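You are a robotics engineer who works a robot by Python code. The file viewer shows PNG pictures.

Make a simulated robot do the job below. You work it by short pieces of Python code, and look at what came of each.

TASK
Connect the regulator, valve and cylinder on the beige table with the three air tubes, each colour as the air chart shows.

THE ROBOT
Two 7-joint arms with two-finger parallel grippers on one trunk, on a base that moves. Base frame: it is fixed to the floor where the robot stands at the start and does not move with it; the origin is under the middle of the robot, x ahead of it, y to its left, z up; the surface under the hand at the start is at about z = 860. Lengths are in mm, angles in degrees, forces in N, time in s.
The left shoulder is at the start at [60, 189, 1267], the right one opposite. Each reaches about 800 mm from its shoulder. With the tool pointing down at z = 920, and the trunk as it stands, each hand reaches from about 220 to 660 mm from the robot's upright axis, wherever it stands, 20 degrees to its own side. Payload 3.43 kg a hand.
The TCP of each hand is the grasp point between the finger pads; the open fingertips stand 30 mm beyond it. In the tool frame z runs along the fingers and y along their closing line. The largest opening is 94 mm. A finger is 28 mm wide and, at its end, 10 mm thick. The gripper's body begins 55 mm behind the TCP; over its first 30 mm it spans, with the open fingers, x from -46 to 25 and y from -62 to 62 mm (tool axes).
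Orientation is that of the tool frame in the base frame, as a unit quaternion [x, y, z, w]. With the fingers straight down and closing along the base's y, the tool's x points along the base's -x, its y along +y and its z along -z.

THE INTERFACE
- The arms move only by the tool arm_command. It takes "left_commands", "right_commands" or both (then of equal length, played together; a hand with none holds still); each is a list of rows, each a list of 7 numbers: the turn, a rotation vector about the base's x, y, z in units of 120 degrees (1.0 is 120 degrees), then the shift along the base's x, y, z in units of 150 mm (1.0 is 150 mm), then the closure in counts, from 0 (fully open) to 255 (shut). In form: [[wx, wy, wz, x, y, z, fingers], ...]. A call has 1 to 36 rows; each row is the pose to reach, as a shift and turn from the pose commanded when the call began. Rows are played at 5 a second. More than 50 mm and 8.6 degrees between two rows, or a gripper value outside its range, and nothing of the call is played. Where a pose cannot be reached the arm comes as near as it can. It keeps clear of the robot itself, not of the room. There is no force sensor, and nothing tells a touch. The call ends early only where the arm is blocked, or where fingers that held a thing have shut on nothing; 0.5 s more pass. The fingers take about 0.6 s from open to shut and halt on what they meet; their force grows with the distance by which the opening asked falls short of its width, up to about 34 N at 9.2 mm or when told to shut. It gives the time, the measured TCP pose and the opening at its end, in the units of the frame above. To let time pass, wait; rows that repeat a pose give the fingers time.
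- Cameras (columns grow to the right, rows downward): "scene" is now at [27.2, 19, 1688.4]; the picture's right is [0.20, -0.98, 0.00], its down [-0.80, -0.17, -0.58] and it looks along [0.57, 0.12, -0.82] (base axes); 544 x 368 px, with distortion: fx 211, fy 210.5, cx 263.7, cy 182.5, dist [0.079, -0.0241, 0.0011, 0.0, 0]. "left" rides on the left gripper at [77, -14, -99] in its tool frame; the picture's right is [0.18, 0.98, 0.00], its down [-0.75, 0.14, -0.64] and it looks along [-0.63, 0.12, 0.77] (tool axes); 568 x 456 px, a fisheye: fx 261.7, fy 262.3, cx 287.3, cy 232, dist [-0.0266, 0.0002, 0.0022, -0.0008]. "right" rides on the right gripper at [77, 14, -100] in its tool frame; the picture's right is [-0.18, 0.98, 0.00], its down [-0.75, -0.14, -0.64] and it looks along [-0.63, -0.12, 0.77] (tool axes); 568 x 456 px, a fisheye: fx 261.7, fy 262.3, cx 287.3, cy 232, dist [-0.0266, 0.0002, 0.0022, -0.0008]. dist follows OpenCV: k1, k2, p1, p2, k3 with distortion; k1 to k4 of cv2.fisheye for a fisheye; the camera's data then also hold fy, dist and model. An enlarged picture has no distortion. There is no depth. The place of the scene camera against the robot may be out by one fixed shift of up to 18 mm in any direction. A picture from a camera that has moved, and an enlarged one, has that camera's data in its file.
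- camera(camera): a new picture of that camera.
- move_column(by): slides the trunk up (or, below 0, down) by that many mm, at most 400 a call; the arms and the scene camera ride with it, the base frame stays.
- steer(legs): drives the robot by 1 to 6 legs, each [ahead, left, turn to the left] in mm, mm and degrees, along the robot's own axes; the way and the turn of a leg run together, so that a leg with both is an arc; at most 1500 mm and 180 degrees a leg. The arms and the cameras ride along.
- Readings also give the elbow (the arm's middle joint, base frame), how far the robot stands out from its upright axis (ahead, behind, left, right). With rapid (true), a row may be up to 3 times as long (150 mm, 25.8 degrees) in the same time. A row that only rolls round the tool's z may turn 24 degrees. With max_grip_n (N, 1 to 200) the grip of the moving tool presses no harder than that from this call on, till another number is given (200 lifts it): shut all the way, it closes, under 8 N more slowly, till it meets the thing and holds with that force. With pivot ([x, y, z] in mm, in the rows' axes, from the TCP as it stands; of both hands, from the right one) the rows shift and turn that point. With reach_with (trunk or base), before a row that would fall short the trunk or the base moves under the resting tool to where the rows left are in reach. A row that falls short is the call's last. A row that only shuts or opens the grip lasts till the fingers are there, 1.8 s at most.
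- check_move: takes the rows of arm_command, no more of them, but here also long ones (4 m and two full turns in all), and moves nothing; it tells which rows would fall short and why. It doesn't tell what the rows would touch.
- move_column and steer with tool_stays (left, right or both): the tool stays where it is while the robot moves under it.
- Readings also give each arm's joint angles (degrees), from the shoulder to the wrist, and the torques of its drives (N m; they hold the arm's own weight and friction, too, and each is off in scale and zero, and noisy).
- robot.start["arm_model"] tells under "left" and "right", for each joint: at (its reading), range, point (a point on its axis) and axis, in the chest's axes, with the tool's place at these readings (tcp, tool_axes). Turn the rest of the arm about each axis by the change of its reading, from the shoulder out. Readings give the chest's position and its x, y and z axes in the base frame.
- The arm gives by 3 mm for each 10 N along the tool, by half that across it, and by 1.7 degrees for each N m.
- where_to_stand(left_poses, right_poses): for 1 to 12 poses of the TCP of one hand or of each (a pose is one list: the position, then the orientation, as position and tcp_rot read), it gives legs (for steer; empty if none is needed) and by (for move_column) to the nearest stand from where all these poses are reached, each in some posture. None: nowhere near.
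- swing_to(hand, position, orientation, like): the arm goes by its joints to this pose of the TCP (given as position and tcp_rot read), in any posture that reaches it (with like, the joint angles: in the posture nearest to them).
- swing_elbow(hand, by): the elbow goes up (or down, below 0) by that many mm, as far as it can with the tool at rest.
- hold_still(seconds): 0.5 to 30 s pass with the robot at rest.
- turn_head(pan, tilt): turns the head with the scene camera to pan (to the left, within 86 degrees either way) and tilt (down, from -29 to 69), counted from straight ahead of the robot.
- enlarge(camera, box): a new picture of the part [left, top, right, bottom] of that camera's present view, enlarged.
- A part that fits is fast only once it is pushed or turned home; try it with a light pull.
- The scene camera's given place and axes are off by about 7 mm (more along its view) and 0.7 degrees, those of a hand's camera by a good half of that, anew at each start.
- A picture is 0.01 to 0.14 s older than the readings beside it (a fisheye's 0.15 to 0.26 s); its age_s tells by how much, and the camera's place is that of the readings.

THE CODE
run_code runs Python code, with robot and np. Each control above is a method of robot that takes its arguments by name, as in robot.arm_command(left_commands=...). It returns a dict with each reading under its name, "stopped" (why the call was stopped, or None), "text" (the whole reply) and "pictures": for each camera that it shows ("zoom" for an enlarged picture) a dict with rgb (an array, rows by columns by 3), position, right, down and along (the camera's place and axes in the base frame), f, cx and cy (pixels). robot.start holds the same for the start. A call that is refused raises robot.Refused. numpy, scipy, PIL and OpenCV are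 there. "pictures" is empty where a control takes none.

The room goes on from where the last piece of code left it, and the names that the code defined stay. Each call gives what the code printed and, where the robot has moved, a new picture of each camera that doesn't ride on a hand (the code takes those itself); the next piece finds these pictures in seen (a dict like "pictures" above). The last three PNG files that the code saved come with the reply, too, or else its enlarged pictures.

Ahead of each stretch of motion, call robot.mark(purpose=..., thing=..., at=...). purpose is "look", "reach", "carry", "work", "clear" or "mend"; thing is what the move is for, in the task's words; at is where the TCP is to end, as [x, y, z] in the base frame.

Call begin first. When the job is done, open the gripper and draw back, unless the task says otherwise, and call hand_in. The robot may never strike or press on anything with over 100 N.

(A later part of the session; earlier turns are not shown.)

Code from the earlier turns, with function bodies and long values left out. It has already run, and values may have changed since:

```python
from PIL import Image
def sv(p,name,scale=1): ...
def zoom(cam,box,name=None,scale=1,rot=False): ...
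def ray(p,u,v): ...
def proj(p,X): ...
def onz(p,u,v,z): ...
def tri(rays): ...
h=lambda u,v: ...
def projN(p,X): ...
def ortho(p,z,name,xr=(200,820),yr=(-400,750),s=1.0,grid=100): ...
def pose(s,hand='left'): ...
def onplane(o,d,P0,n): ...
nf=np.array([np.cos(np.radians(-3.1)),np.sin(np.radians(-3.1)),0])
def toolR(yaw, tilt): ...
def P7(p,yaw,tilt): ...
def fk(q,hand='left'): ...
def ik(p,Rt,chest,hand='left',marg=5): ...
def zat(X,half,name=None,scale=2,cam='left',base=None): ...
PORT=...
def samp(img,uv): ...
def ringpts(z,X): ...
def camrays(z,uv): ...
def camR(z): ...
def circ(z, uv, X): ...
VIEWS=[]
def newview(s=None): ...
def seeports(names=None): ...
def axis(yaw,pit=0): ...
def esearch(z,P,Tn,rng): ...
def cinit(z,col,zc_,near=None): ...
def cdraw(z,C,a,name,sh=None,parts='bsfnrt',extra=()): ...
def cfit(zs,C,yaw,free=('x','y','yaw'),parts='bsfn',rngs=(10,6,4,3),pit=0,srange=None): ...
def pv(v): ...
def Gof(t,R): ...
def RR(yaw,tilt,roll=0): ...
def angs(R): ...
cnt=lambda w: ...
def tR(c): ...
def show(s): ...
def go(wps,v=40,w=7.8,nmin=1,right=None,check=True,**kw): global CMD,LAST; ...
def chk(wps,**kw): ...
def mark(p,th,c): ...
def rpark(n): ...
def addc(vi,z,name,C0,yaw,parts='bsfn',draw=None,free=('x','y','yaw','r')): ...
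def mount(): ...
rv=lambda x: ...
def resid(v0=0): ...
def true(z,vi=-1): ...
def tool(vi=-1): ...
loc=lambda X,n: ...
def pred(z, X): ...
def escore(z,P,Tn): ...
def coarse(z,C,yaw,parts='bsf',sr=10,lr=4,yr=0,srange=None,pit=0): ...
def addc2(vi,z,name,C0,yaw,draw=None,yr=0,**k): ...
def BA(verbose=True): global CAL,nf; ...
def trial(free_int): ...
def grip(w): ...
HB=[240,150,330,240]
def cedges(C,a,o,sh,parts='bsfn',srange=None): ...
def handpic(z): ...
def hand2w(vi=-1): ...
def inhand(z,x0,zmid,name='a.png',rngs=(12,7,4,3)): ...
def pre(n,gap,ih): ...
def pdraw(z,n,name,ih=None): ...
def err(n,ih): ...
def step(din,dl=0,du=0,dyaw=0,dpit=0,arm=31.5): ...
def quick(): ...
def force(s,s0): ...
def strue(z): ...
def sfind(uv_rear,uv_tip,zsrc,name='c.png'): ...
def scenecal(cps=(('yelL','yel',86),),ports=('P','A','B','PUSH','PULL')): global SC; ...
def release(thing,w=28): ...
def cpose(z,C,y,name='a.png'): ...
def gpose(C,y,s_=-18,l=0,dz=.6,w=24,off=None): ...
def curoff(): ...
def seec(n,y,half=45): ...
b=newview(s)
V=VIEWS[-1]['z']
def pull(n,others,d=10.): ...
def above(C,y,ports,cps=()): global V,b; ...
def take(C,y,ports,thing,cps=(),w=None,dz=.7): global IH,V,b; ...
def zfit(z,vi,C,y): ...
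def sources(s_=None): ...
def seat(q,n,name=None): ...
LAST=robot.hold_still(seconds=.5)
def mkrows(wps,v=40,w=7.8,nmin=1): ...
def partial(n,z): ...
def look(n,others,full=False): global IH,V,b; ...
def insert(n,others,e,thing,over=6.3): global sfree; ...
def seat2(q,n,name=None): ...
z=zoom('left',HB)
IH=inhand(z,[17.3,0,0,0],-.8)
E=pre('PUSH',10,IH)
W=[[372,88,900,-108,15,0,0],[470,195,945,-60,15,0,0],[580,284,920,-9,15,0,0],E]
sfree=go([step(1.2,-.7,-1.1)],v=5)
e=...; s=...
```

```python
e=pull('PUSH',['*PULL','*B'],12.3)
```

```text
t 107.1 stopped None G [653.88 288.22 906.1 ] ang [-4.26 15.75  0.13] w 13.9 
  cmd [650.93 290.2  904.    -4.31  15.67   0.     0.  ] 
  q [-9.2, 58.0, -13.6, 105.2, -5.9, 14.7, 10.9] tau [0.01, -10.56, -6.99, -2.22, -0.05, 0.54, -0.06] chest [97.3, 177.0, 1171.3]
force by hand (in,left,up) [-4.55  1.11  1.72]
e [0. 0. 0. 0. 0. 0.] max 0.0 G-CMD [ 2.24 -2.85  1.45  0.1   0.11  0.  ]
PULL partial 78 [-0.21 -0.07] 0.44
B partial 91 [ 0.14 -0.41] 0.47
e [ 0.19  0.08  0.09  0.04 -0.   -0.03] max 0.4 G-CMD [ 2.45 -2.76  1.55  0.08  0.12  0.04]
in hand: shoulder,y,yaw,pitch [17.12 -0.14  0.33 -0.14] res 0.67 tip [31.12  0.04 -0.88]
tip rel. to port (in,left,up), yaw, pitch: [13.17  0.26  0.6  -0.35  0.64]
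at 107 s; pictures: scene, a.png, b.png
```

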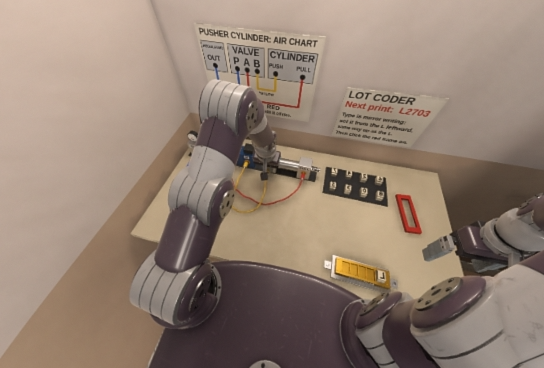

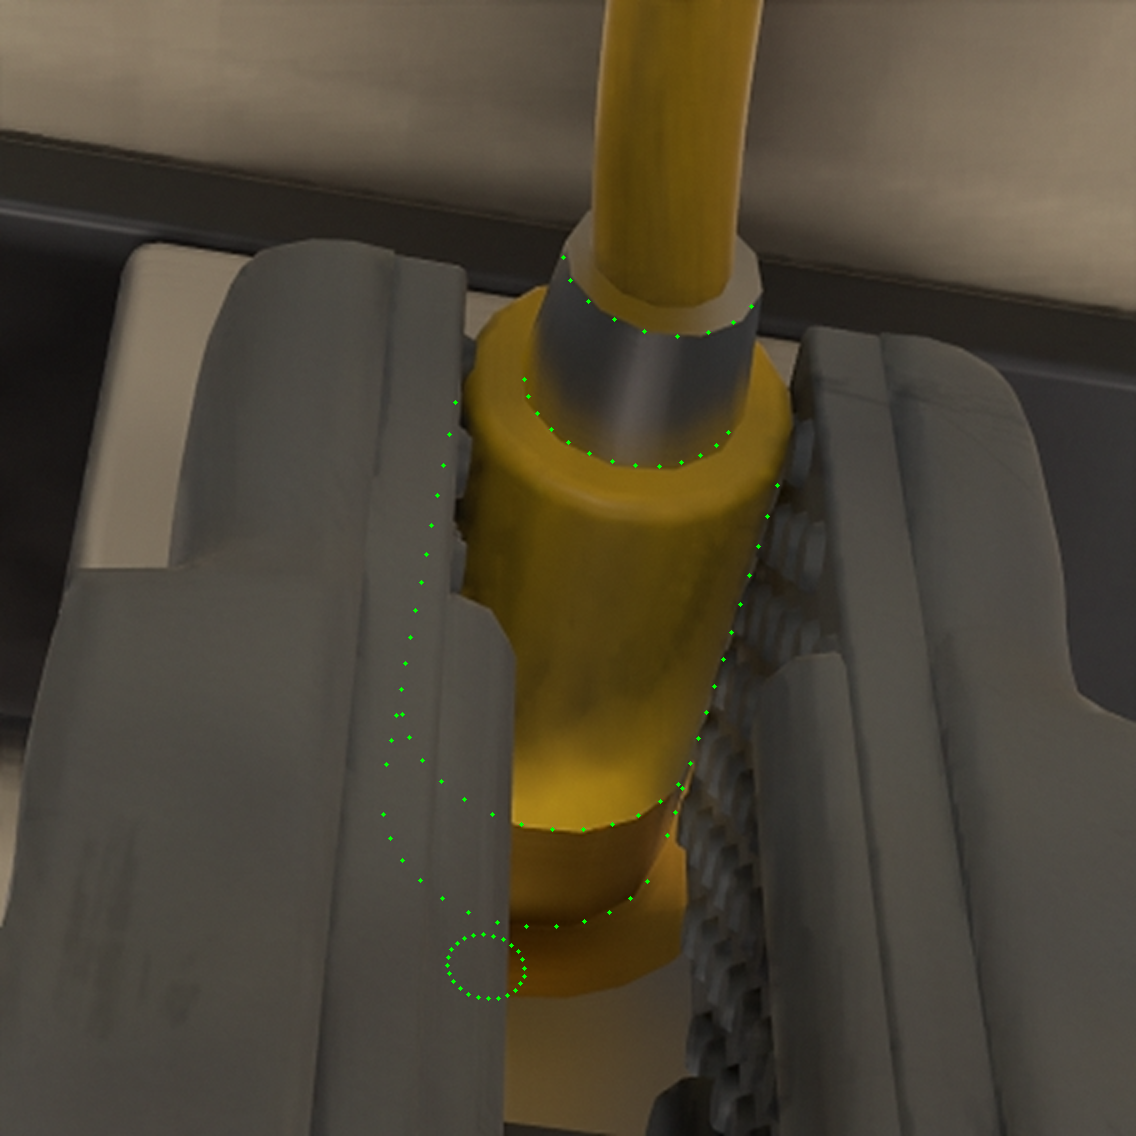

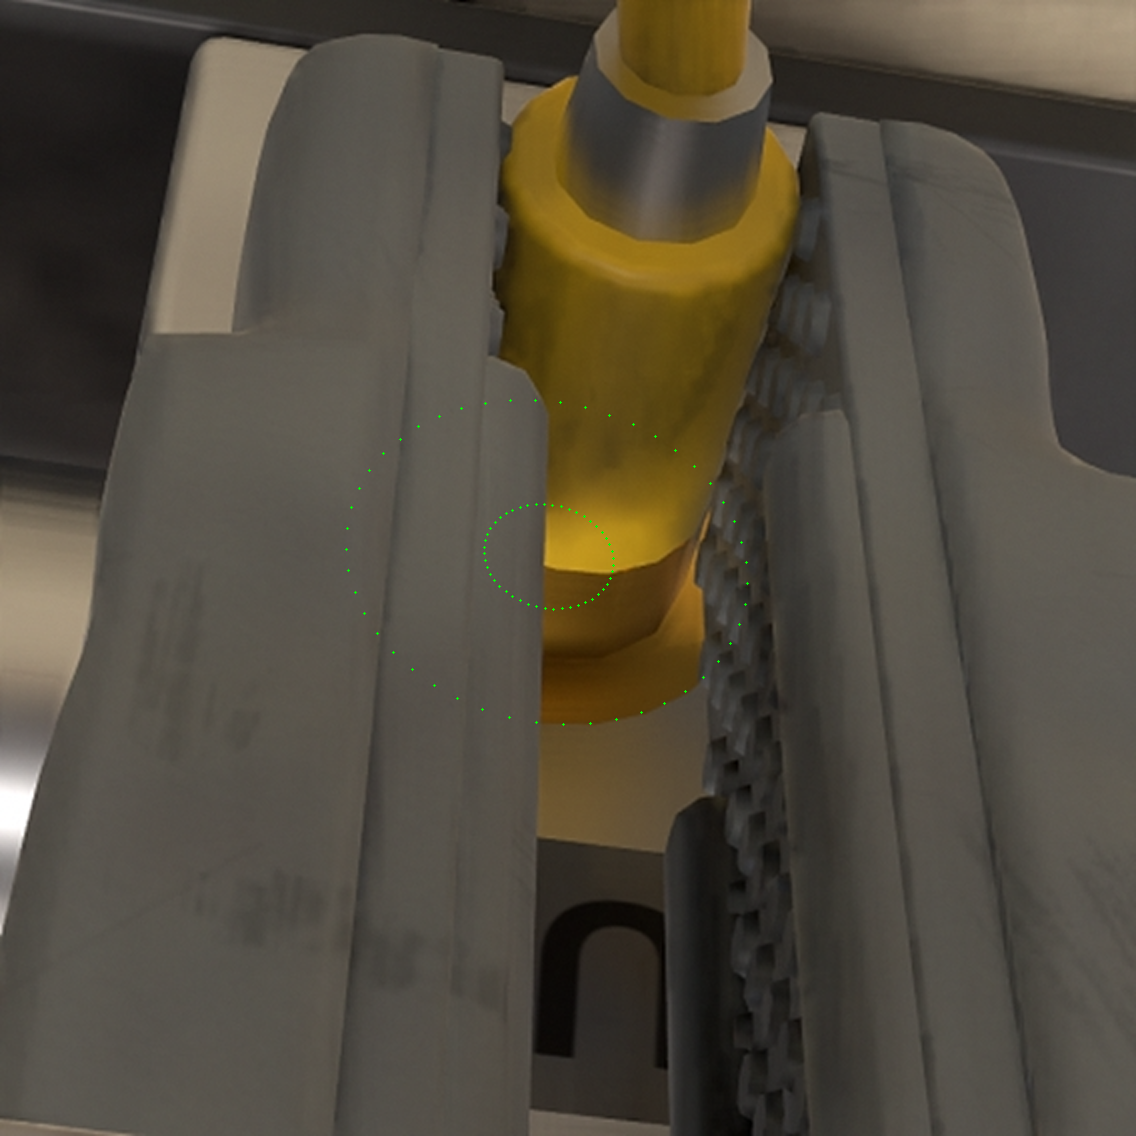

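```python
release('yellow air tube at PUSH')
up=step(-12,0,32);up[6]=28
E=np.array([672.3,623.8,902.8,-3.7,15.3,0,28])
W=[up,[636,455,958,-4,15.4,0,28],[659,624.5,935,-3.7,15.3,0,28],[667,624.2,916,-3.7,15.3,0,28],E];chk(W)
mark('mend','blue air tube into regulator OUT',E)
sfree=go(W)
b=newview(LAST);V=VIEWS[-1]['z'];quick()
for n in('P','A','OUT'):V[n]=zat(PORT[n]-nf*12,52,base=b);partial(n,V[n])
quick();G,Rh=hand2w();print(loc(G,'OUT'));seat2(true(V['OUT']),'OUT','a.png');sv(b,'l.png',2)
```

```text
t 108.1 stopped None G [649.72 287.89 905.02] ang [-4.16 15.17 -0.02] w 28.0 
  cmd [650.93 290.2  904.    -4.31  15.67   0.    28.  ] 
  q [-9.1, 58.0, -13.5, 105.1, -5.2, 15.1, 10.2] tau [-0.4, -11.17, -8.52, -3.74, -0.07, -0.29, 0.03] chest [97.3, 178.1, 1171.1]
13 every row is in reach
t 111.6 stopped None G [670.52 620.61 903.22] ang [-3.79 15.17  0.16] w 28.0 
  cmd [672.3 623.8 902.8  -3.7  15.3   0.   28. ] 
  q [30.1, 69.6, -13.5, 77.2, 14.5, 34.7, -44.6] tau [-0.39, -12.89, -9.75, -4.44, 0.16, -0.32, 0.04] chest [96.9, 179.1, 1171.5]
e [0. 0. 0. 0. 0. 0.] max 0.0 G-CMD [-0.39 -3.21 -0.34 -0.21 -0.06  0.07]
P partial 79 [-0.79  0.73] 0.47
A partial 33 [-1.29  0.31] 0.48
OUT partial 76 [-1.01  0.46] 0.36
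e [ 0.04  0.9  -0.48  0.01  0.    0.02] max 1.2 G-CMD [-0.36 -2.24 -0.83 -0.19 -0.06  0.08]
[-20.13   0.19  -2.53]
OUT gap 1.0 yaw,pitch [-0.27  1.33] brass showing 7.58 res 0.27
at 112 s; pictures: scene, a.png, l.png
```

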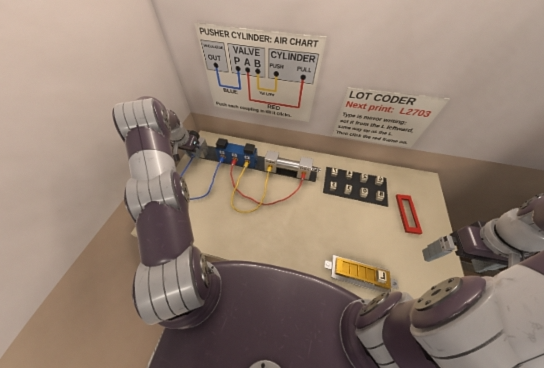

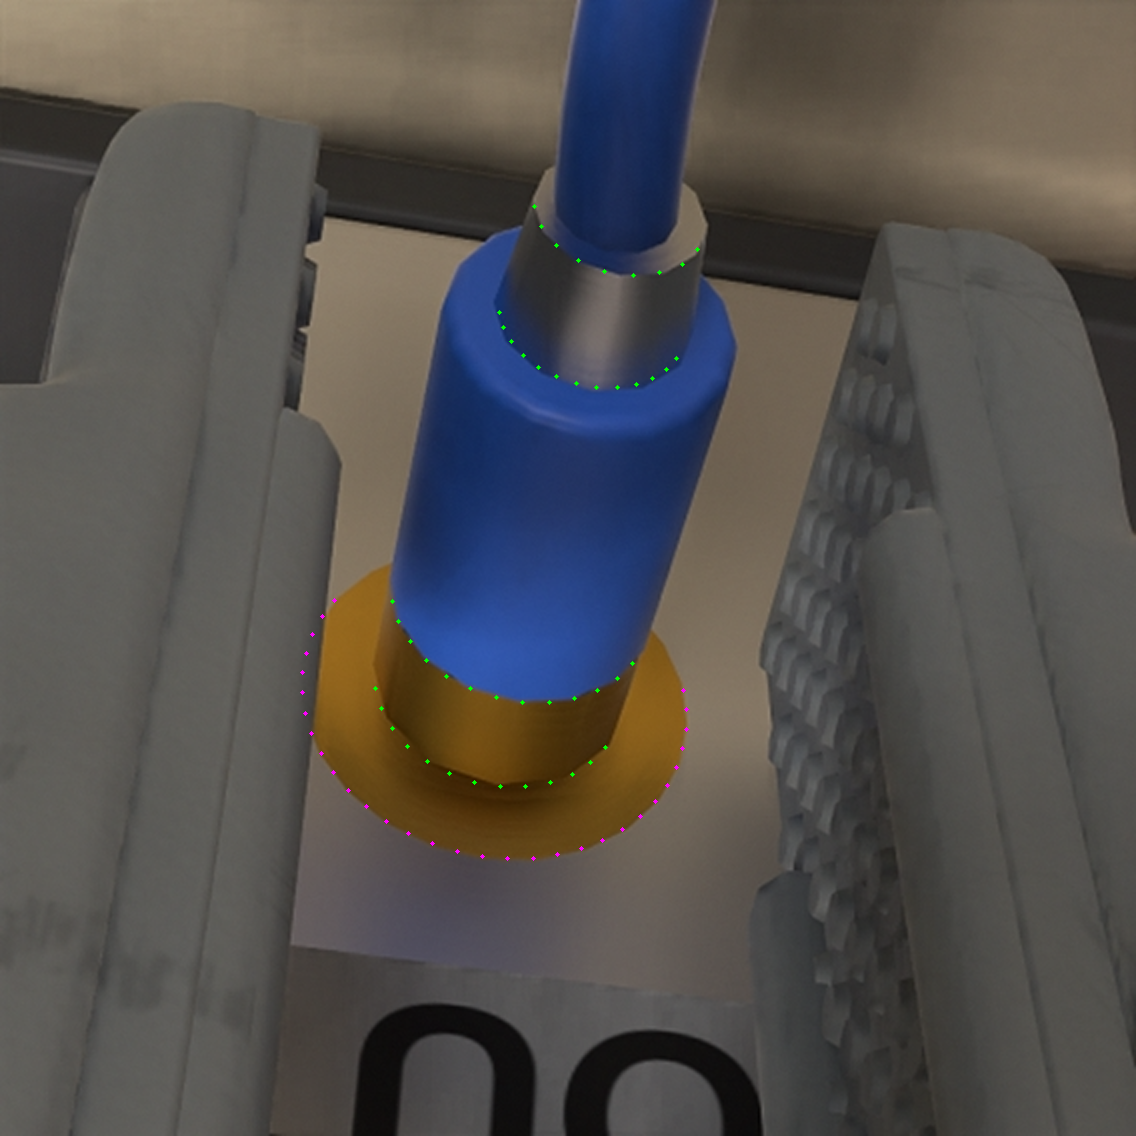

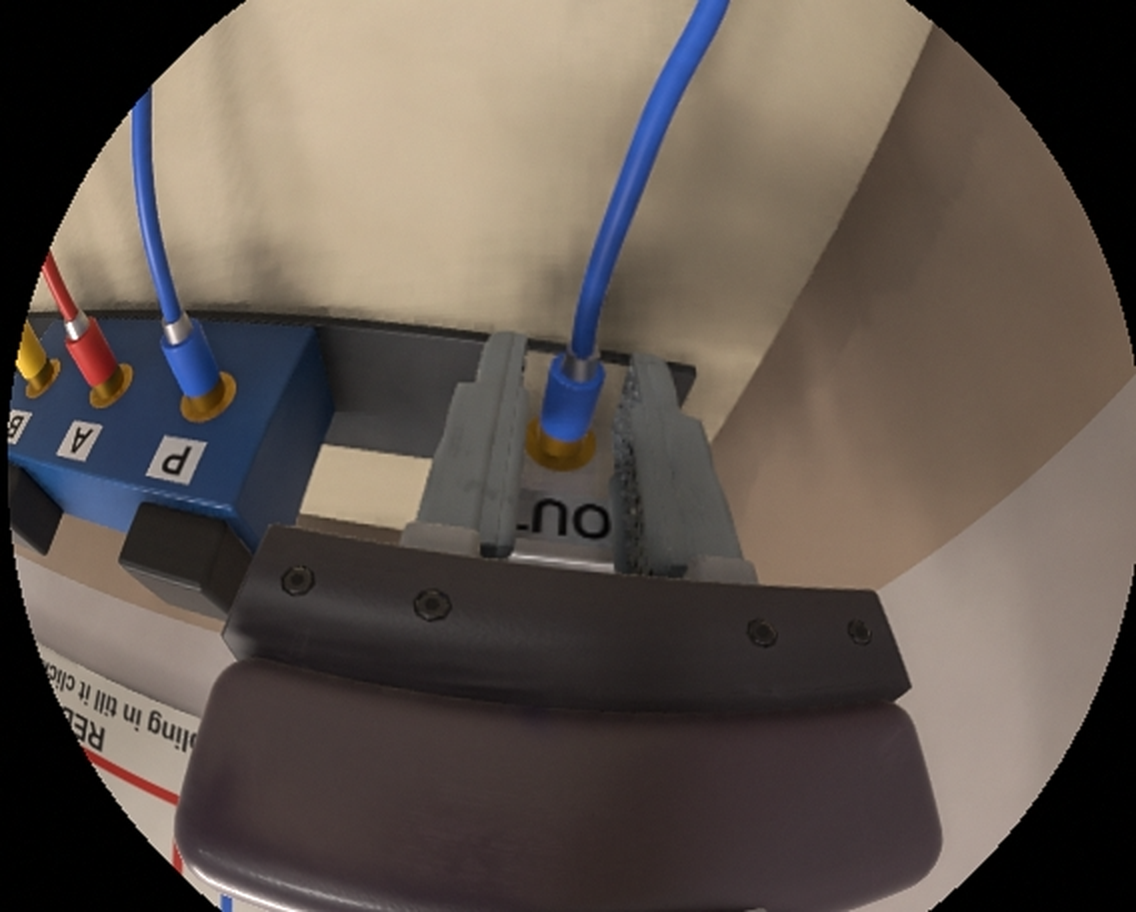

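```python
s=grip(0);z0=zoom('left',HB,'before.png',2)
s=go([step(10)],v=5);force(s,sfree);z1=zoom('left',HB,'pushed.png',2)
mark('work','blue air tube at OUT, light pull',step(-9))
s=go([step(-10.7)],v=7);force(s,sfree);z2=zoom('left',HB,'after.png',2)
```

```text
t 112.2 stopped None G [670.47 621.07 903.11] ang [-3.78 15.05  0.27] w 13.9 
  cmd [672.3 623.8 902.8  -3.7  15.3   0.    0. ] 
  q [30.0, 69.5, -13.5, 77.2, 14.3, 34.7, -44.2] tau [-1.55, -12.78, -9.75, -3.95, 0.38, -0.04, -0.03] chest [96.8, 179.6, 1171.5]
t 113.5 stopped None G [672.91 622.28 903.29] ang [-3.7  14.02 -0.01] w 13.9 
  cmd [682.28 623.18 902.8   -3.7   15.3    0.     0.  ] 
  q [29.6, 71.2, -13.9, 74.0, 12.5, 37.5, -42.1] tau [-5.39, -15.86, -14.28, -9.7, 2.59, -3.42, -0.05] chest [93.7, 179.7, 1171.4]
force by hand (in,left,up) [20.21 -1.02 -2.03]
t 114.5 stopped None G [673.02 622.41 903.  ] ang [-3.91 14.94  0.17] w 13.9 
  cmd [671.6  623.84 902.8   -3.7   15.3    0.     0.  ] 
  q [30.1, 69.6, -13.3, 76.5, 14.1, 35.4, -44.2] tau [0.39, -14.13, -10.72, -4.58, 0.19, 0.0, -0.01] chest [97.5, 178.5, 1171.4]
force by hand (in,left,up) [-2.41 -0.46  3.64]
at 115 s; pictures: scene, before.png, pushed.png, after.png
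```

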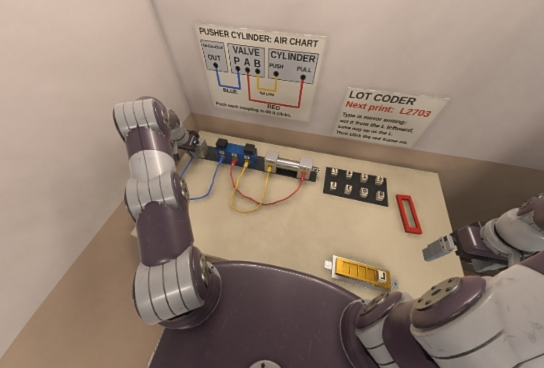

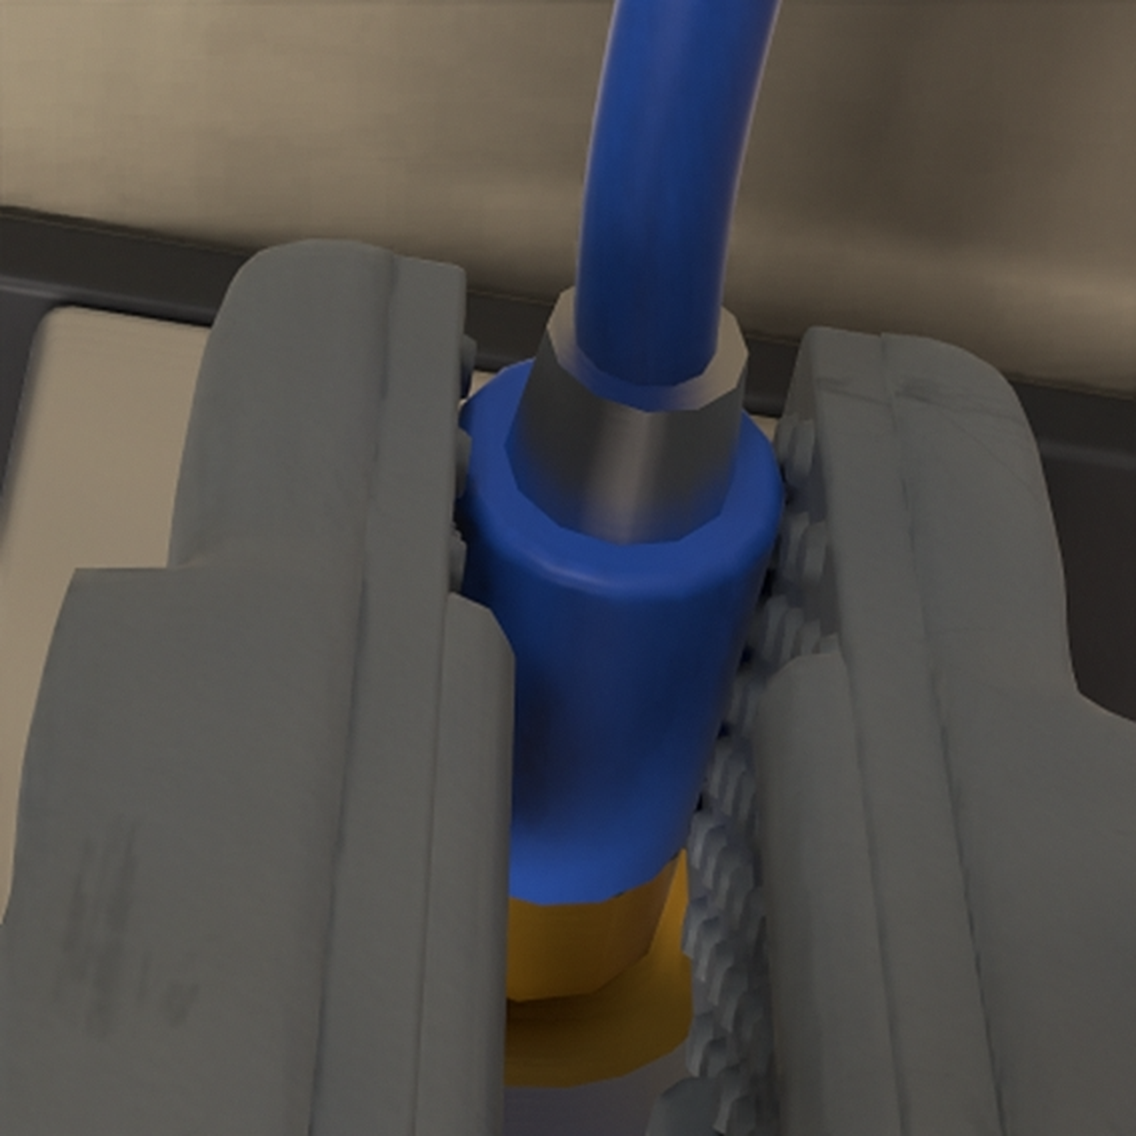

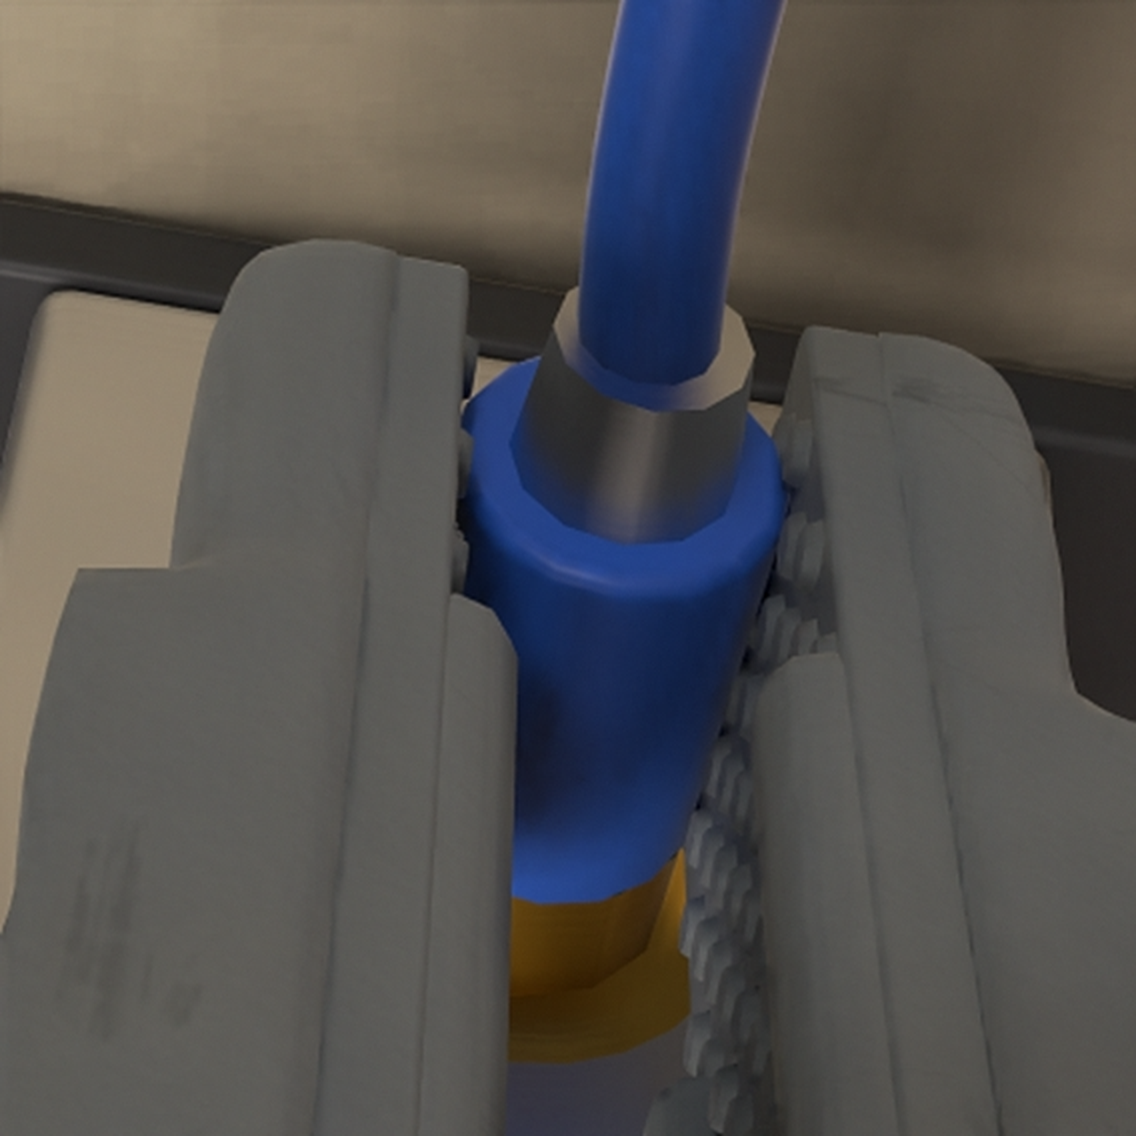

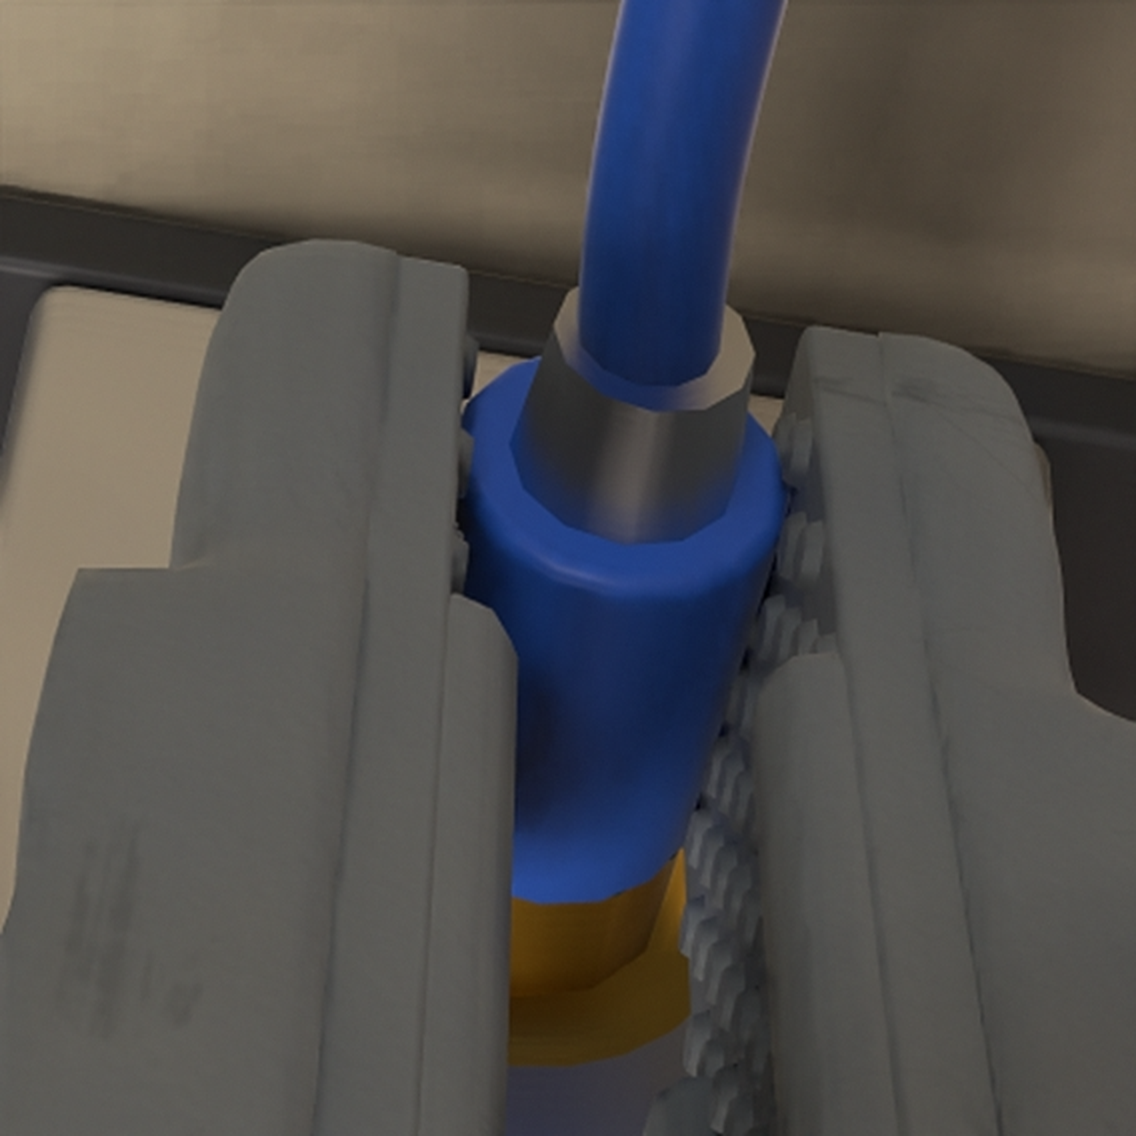

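```python
release('blue air tube at OUT')
up=step(-14,0,32);up[6]=30
E=np.array([500,480,1010,-3.6,18,0,94]);mark('clear','air tubes',E)
s=go([up,[590,570,985,-3.6,16,0,70],E])
b=newview(s);V=VIEWS[-1]['z'];quick();sv(b,'l.png',2)
for n in PORT:
    try:V[n]=zat(PORT[n]-nf*12,26,base=b);seat2(true(V[n]),n)
    except Exception as ex:print(n,ex)
ims=[Image.fromarray(np.asarray(V[n]['rgb']).astype('uint8')).rotate(180).resize((480,480)) for n in PORT if n in V]
M=Image.new('RGB',(1440,960))
for i,im in enumerate(ims):M.paste(im,((i%3)*480,(i//3)*480))
M.save('a.png');zoom('scene',[170,115,450,305],'b.png',2);print(s['text'])
```

```text
t 115.4 stopped None G [670.57 622.51 903.78] ang [-3.91 14.83  0.16] w 28.1 
  cmd [671.6  623.84 902.8   -3.7   15.3    0.    28.  ] 
  q [30.1, 69.5, -13.4, 76.5, 14.0, 35.6, -44.1] tau [-0.35, -13.06, -9.79, -4.09, 0.19, -0.35, -0.01] chest [97.4, 177.8, 1171.4]
t 118.0 stopped None G [ 499.5   478.44 1012.77] ang [-3.47 17.83  0.08] w 93.0 
  cmd [ 500.   480.  1010.    -3.6   18.     0.    94. ] 
  q [23.6, 21.4, -2.8, 134.5, 36.3, 13.3, -61.2] tau [-0.28, -6.76, -6.42, -3.46, 0.05, -0.18, 0.04] chest [97.2, 178.6, 1171.6]
e [0. 0. 0. 0. 0. 0.] max 0.0 G-CMD [-0.25 -2.74  2.53  0.14 -0.1   0.01]
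OUT gap 1.57 yaw,pitch [-0.42 -0.84] brass showing 7.83 res 0.7
P gap -0.15 yaw,pitch [-0.52  1.04] brass showing 7.33 res 0.28
A gap 0.04 yaw,pitch [0.75 0.76] brass showing 7.57 res 0.29
B gap 0.08 yaw,pitch [-0.21  0.75] brass showing 7.52 res 0.28
PUSH gap -0.24 yaw,pitch [0.38 1.4 ] brass showing 7.72 res 0.3
PULL gap -0.21 yaw,pitch [0.09 0.3 ] brass showing 7.69 res 0.25
time_s: 118.0
left_position: [491.4, 478.9, 1038.0]
left_tcp_rot: [0.03, 0.988, -0.004, 0.155]
left_gripper_width: 93.0
left_joint angles: [23.6, 21.4, -2.8, 134.5, 36.3, 13.3, -61.2]
left_joint torques: [-0.28, -6.76, -6.42, -3.46, 0.05, -0.18, 0.04]
left_elbow: [288.7, 418.8, 1461.2]
right_position: [353.8, -211.2, 1065.2]
right_tcp_rot: [0.003, 1.0, 0.001, -0.001]
right_gripper_width: 93.6
right_joint angles: [44.7, -1.7, 24.6, 119.2, -0.1, 37.8, -44.6]
right_joint torques: [0.25, -7.52, -6.7, -6.35, 0.03, 0.06, -0.14]
right_elbow: [215.7, -74.3, 1464.8]
left joints allow a turn about the tool's z of: [120.0, -230.0]
trunk travel left (down, up): [-743.0, 247.0]
robot x, y, heading: [99.5, 174.3, -0.2]
stands out: [420.0, 250.0, 367.0, 450.0]
chest position: [97.2, 178.6, 1171.6]
chest axes: [[1.0, -0.0072, -0.0008], [0.0072, 1.0, 0.0001], [0.0008, -0.0001, 1.0]]
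head pan, tilt: [11.8, 54.7]
at 118 s; pictures: scene, l.png, a.png, b.png
```

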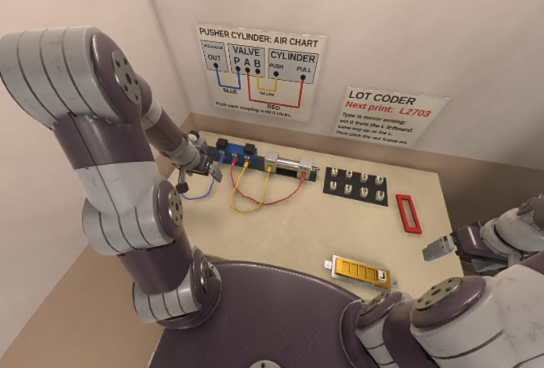

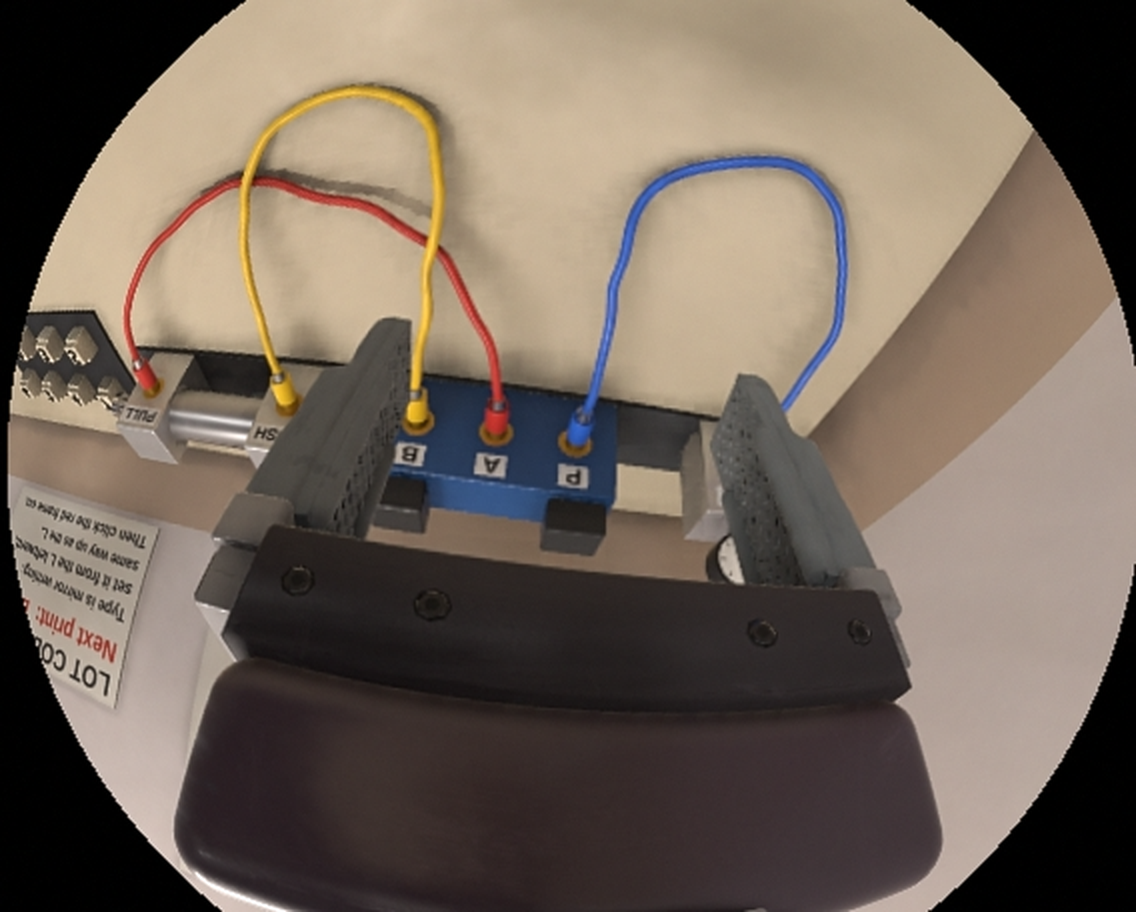

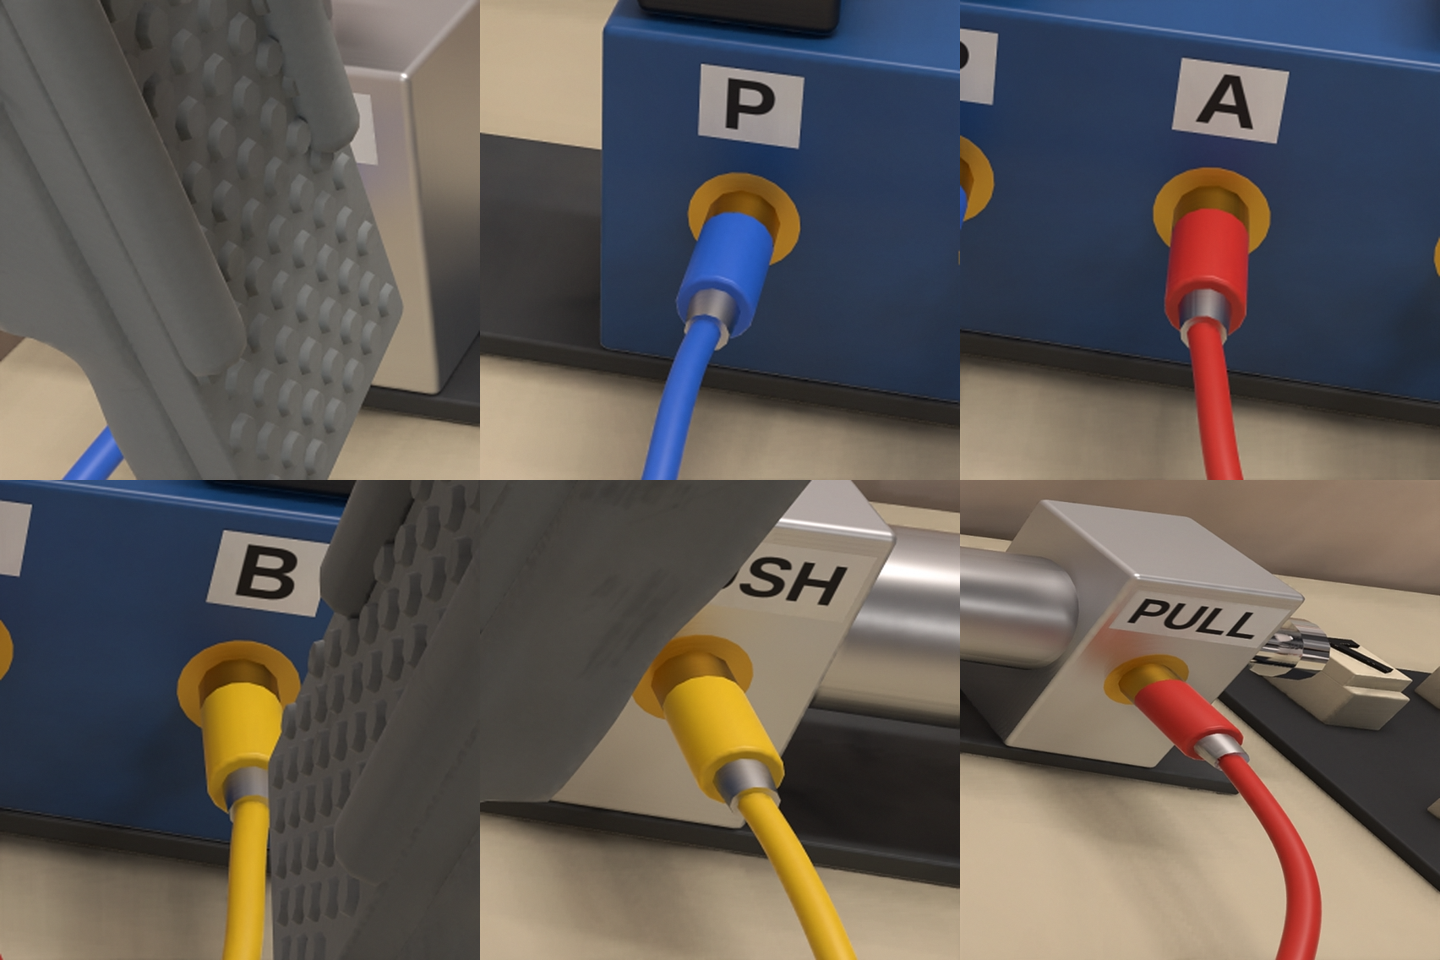

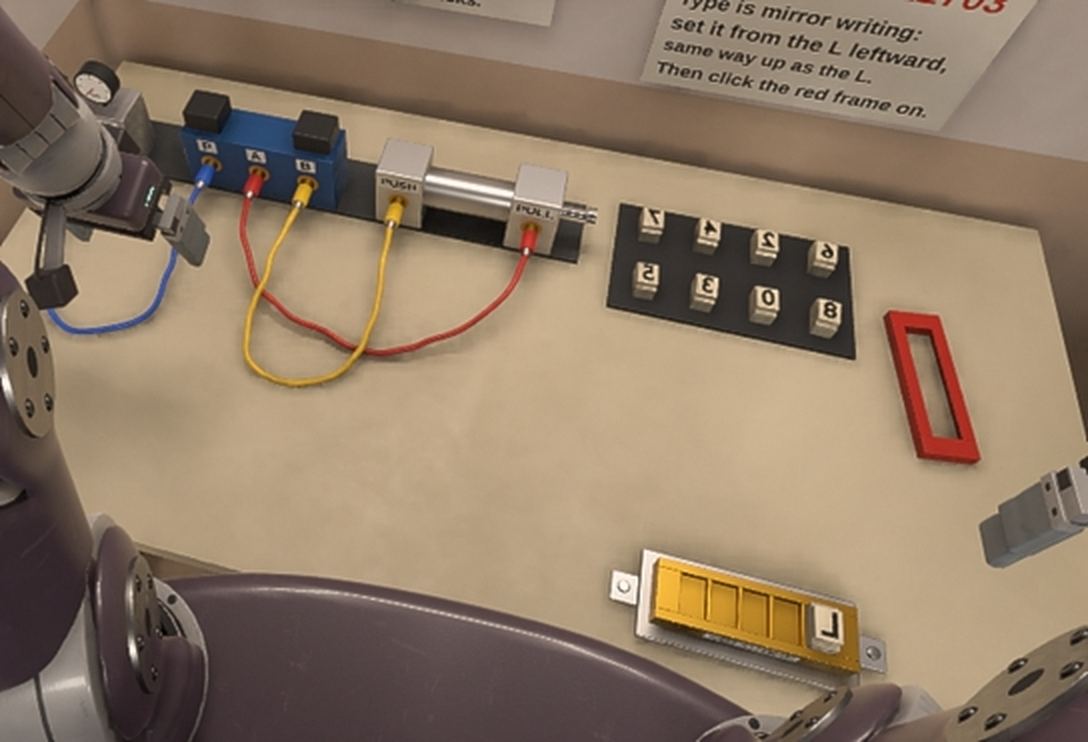

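```python
from PIL import Image
r = robot.camera(camera="scene")
Image.fromarray(r["pictures"]["scene"]["rgb"]).resize((1088,736)).save("f_scene.png")
r2 = robot.camera(camera="left")
Image.fromarray(r2["pictures"]["left"]["rgb"]).resize((1136,912)).save("f_left.png")
try:
    zat(PORT['OUT']-nf*12,20,'a.png',cam='right')
except Exception as e:
    print("err", e)
print(r2["text"][:900])
```

```text
taken
at 118 s; pictures: f_scene.png, f_left.png, a.png
```

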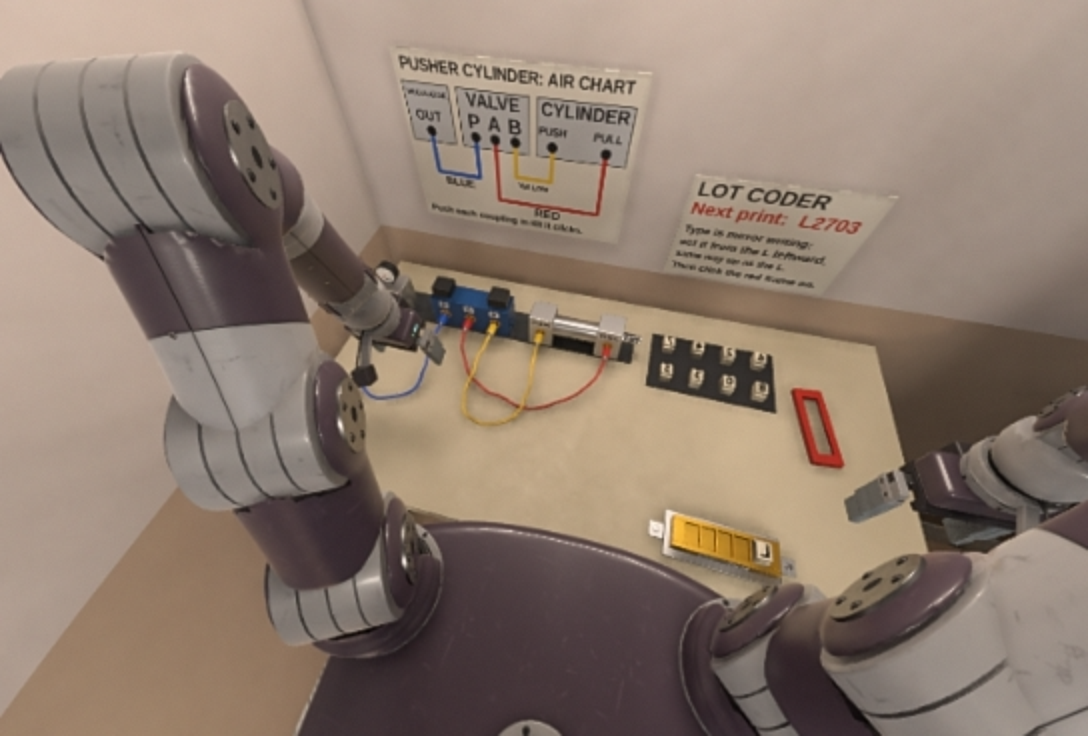

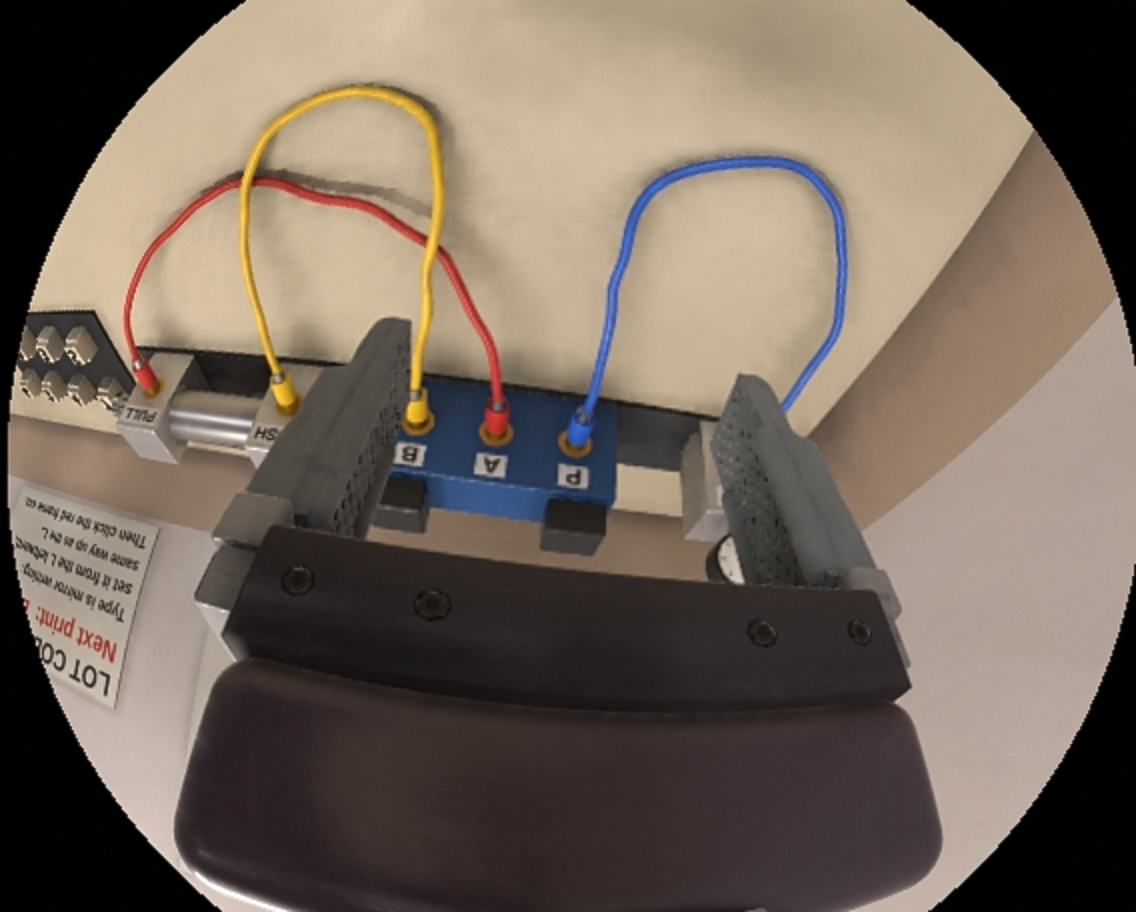

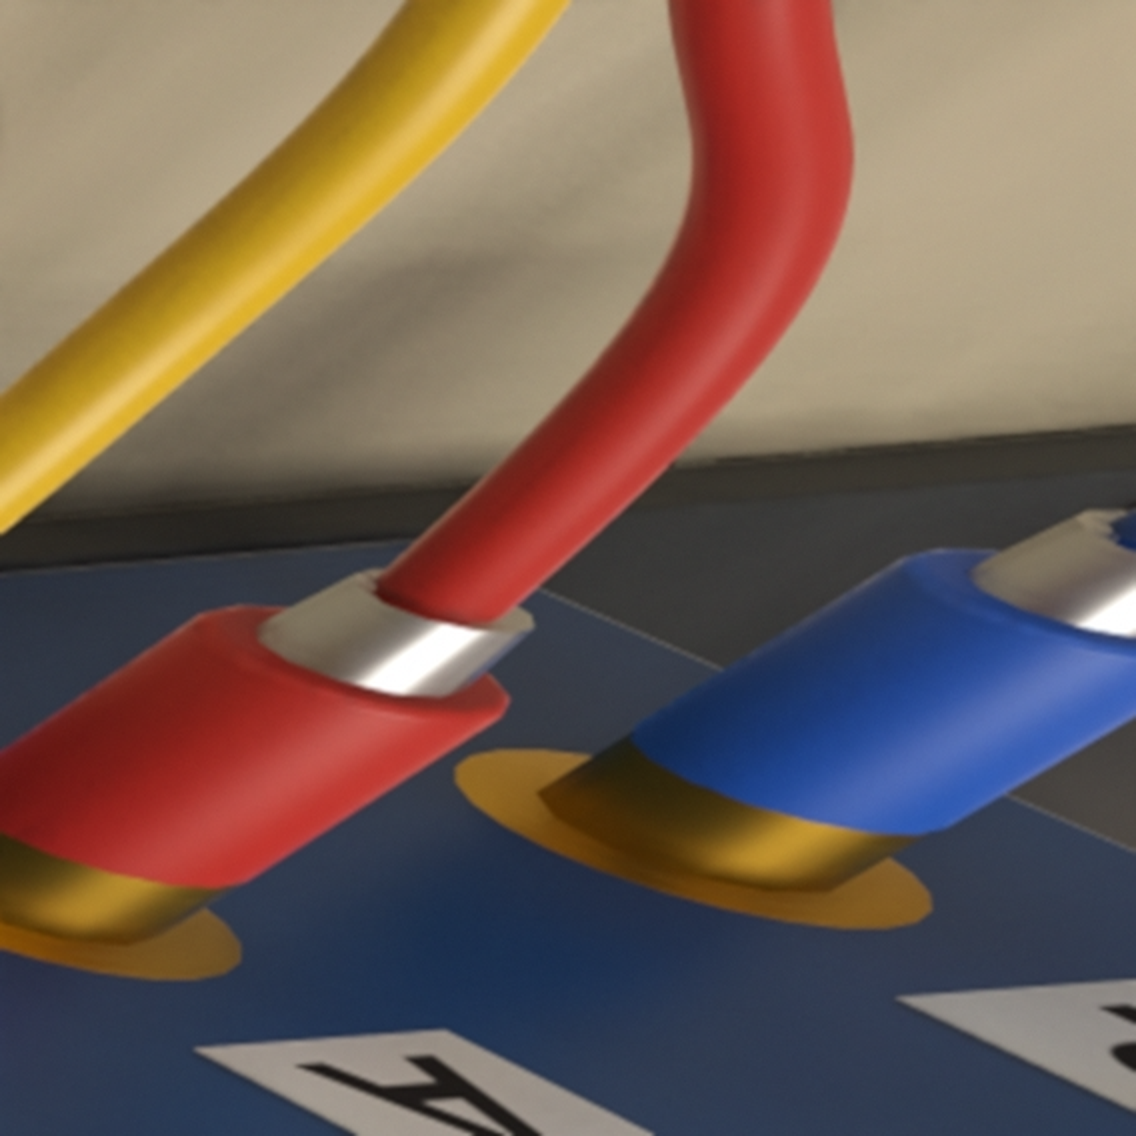

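```python
import cv2
r3 = robot.camera(camera="right")
p = r3["pictures"]["right"]
Image.fromarray(p["rgb"]).resize((1136,912)).save("f_right.png")
print({k:v for k,v in p.items() if k!='rgb'})
for n in PORT:
    d = np.array(PORT[n]) - np.array(p["position"])
    c = np.array([d@np.array(p["right"]), d@np.array(p["down"]), d@np.array(p["along"])])
    th = np.arctan2(np.hypot(c[0],c[1]), c[2]); thd = th*(1-0.0266*th**2+0.0002*th**4+0.0022*th**6-0.0008*th**8)
    u = 287.3+261.7*thd*c[0]/np.hypot(c[0],c[1]); v = 232+262.3*thd*c[1]/np.hypot(c[0],c[1])
    print(n, np.round(PORT[n],1), round(np.degrees(th),1), round(u), round(v))
```

```text
{'position': array([ 276.1, -195.8, 1165.5]), 'right': array([ 0.19,  0.98, -0.  ]), 'down': array([ 0.75, -0.15,  0.64]), 'along': array([ 0.63, -0.12, -0.77]), 'f': 261.7, 'cx': 287.3, 'cy': 232.0, 'fy': 262.3, 'dist': array([-0.03,  0.  ,  0.  , -0.  ]), 'model': 'fisheye', 'age_s': 0.162}
OUT [692.  620.1 904.5] 67.7 586 241
P [684.3 495.4 904.5] 63.9 570 247
A [680.9 440.4 904.5] 61.9 561 250
B [677.5 385.6 904.5] 59.6 551 253
PUSH [671.3 285.7 904.5] 54.8 530 259
PULL [662.6 146.  904.5] 46.1 491 269
at 118 s; pictures: f_right.png
```

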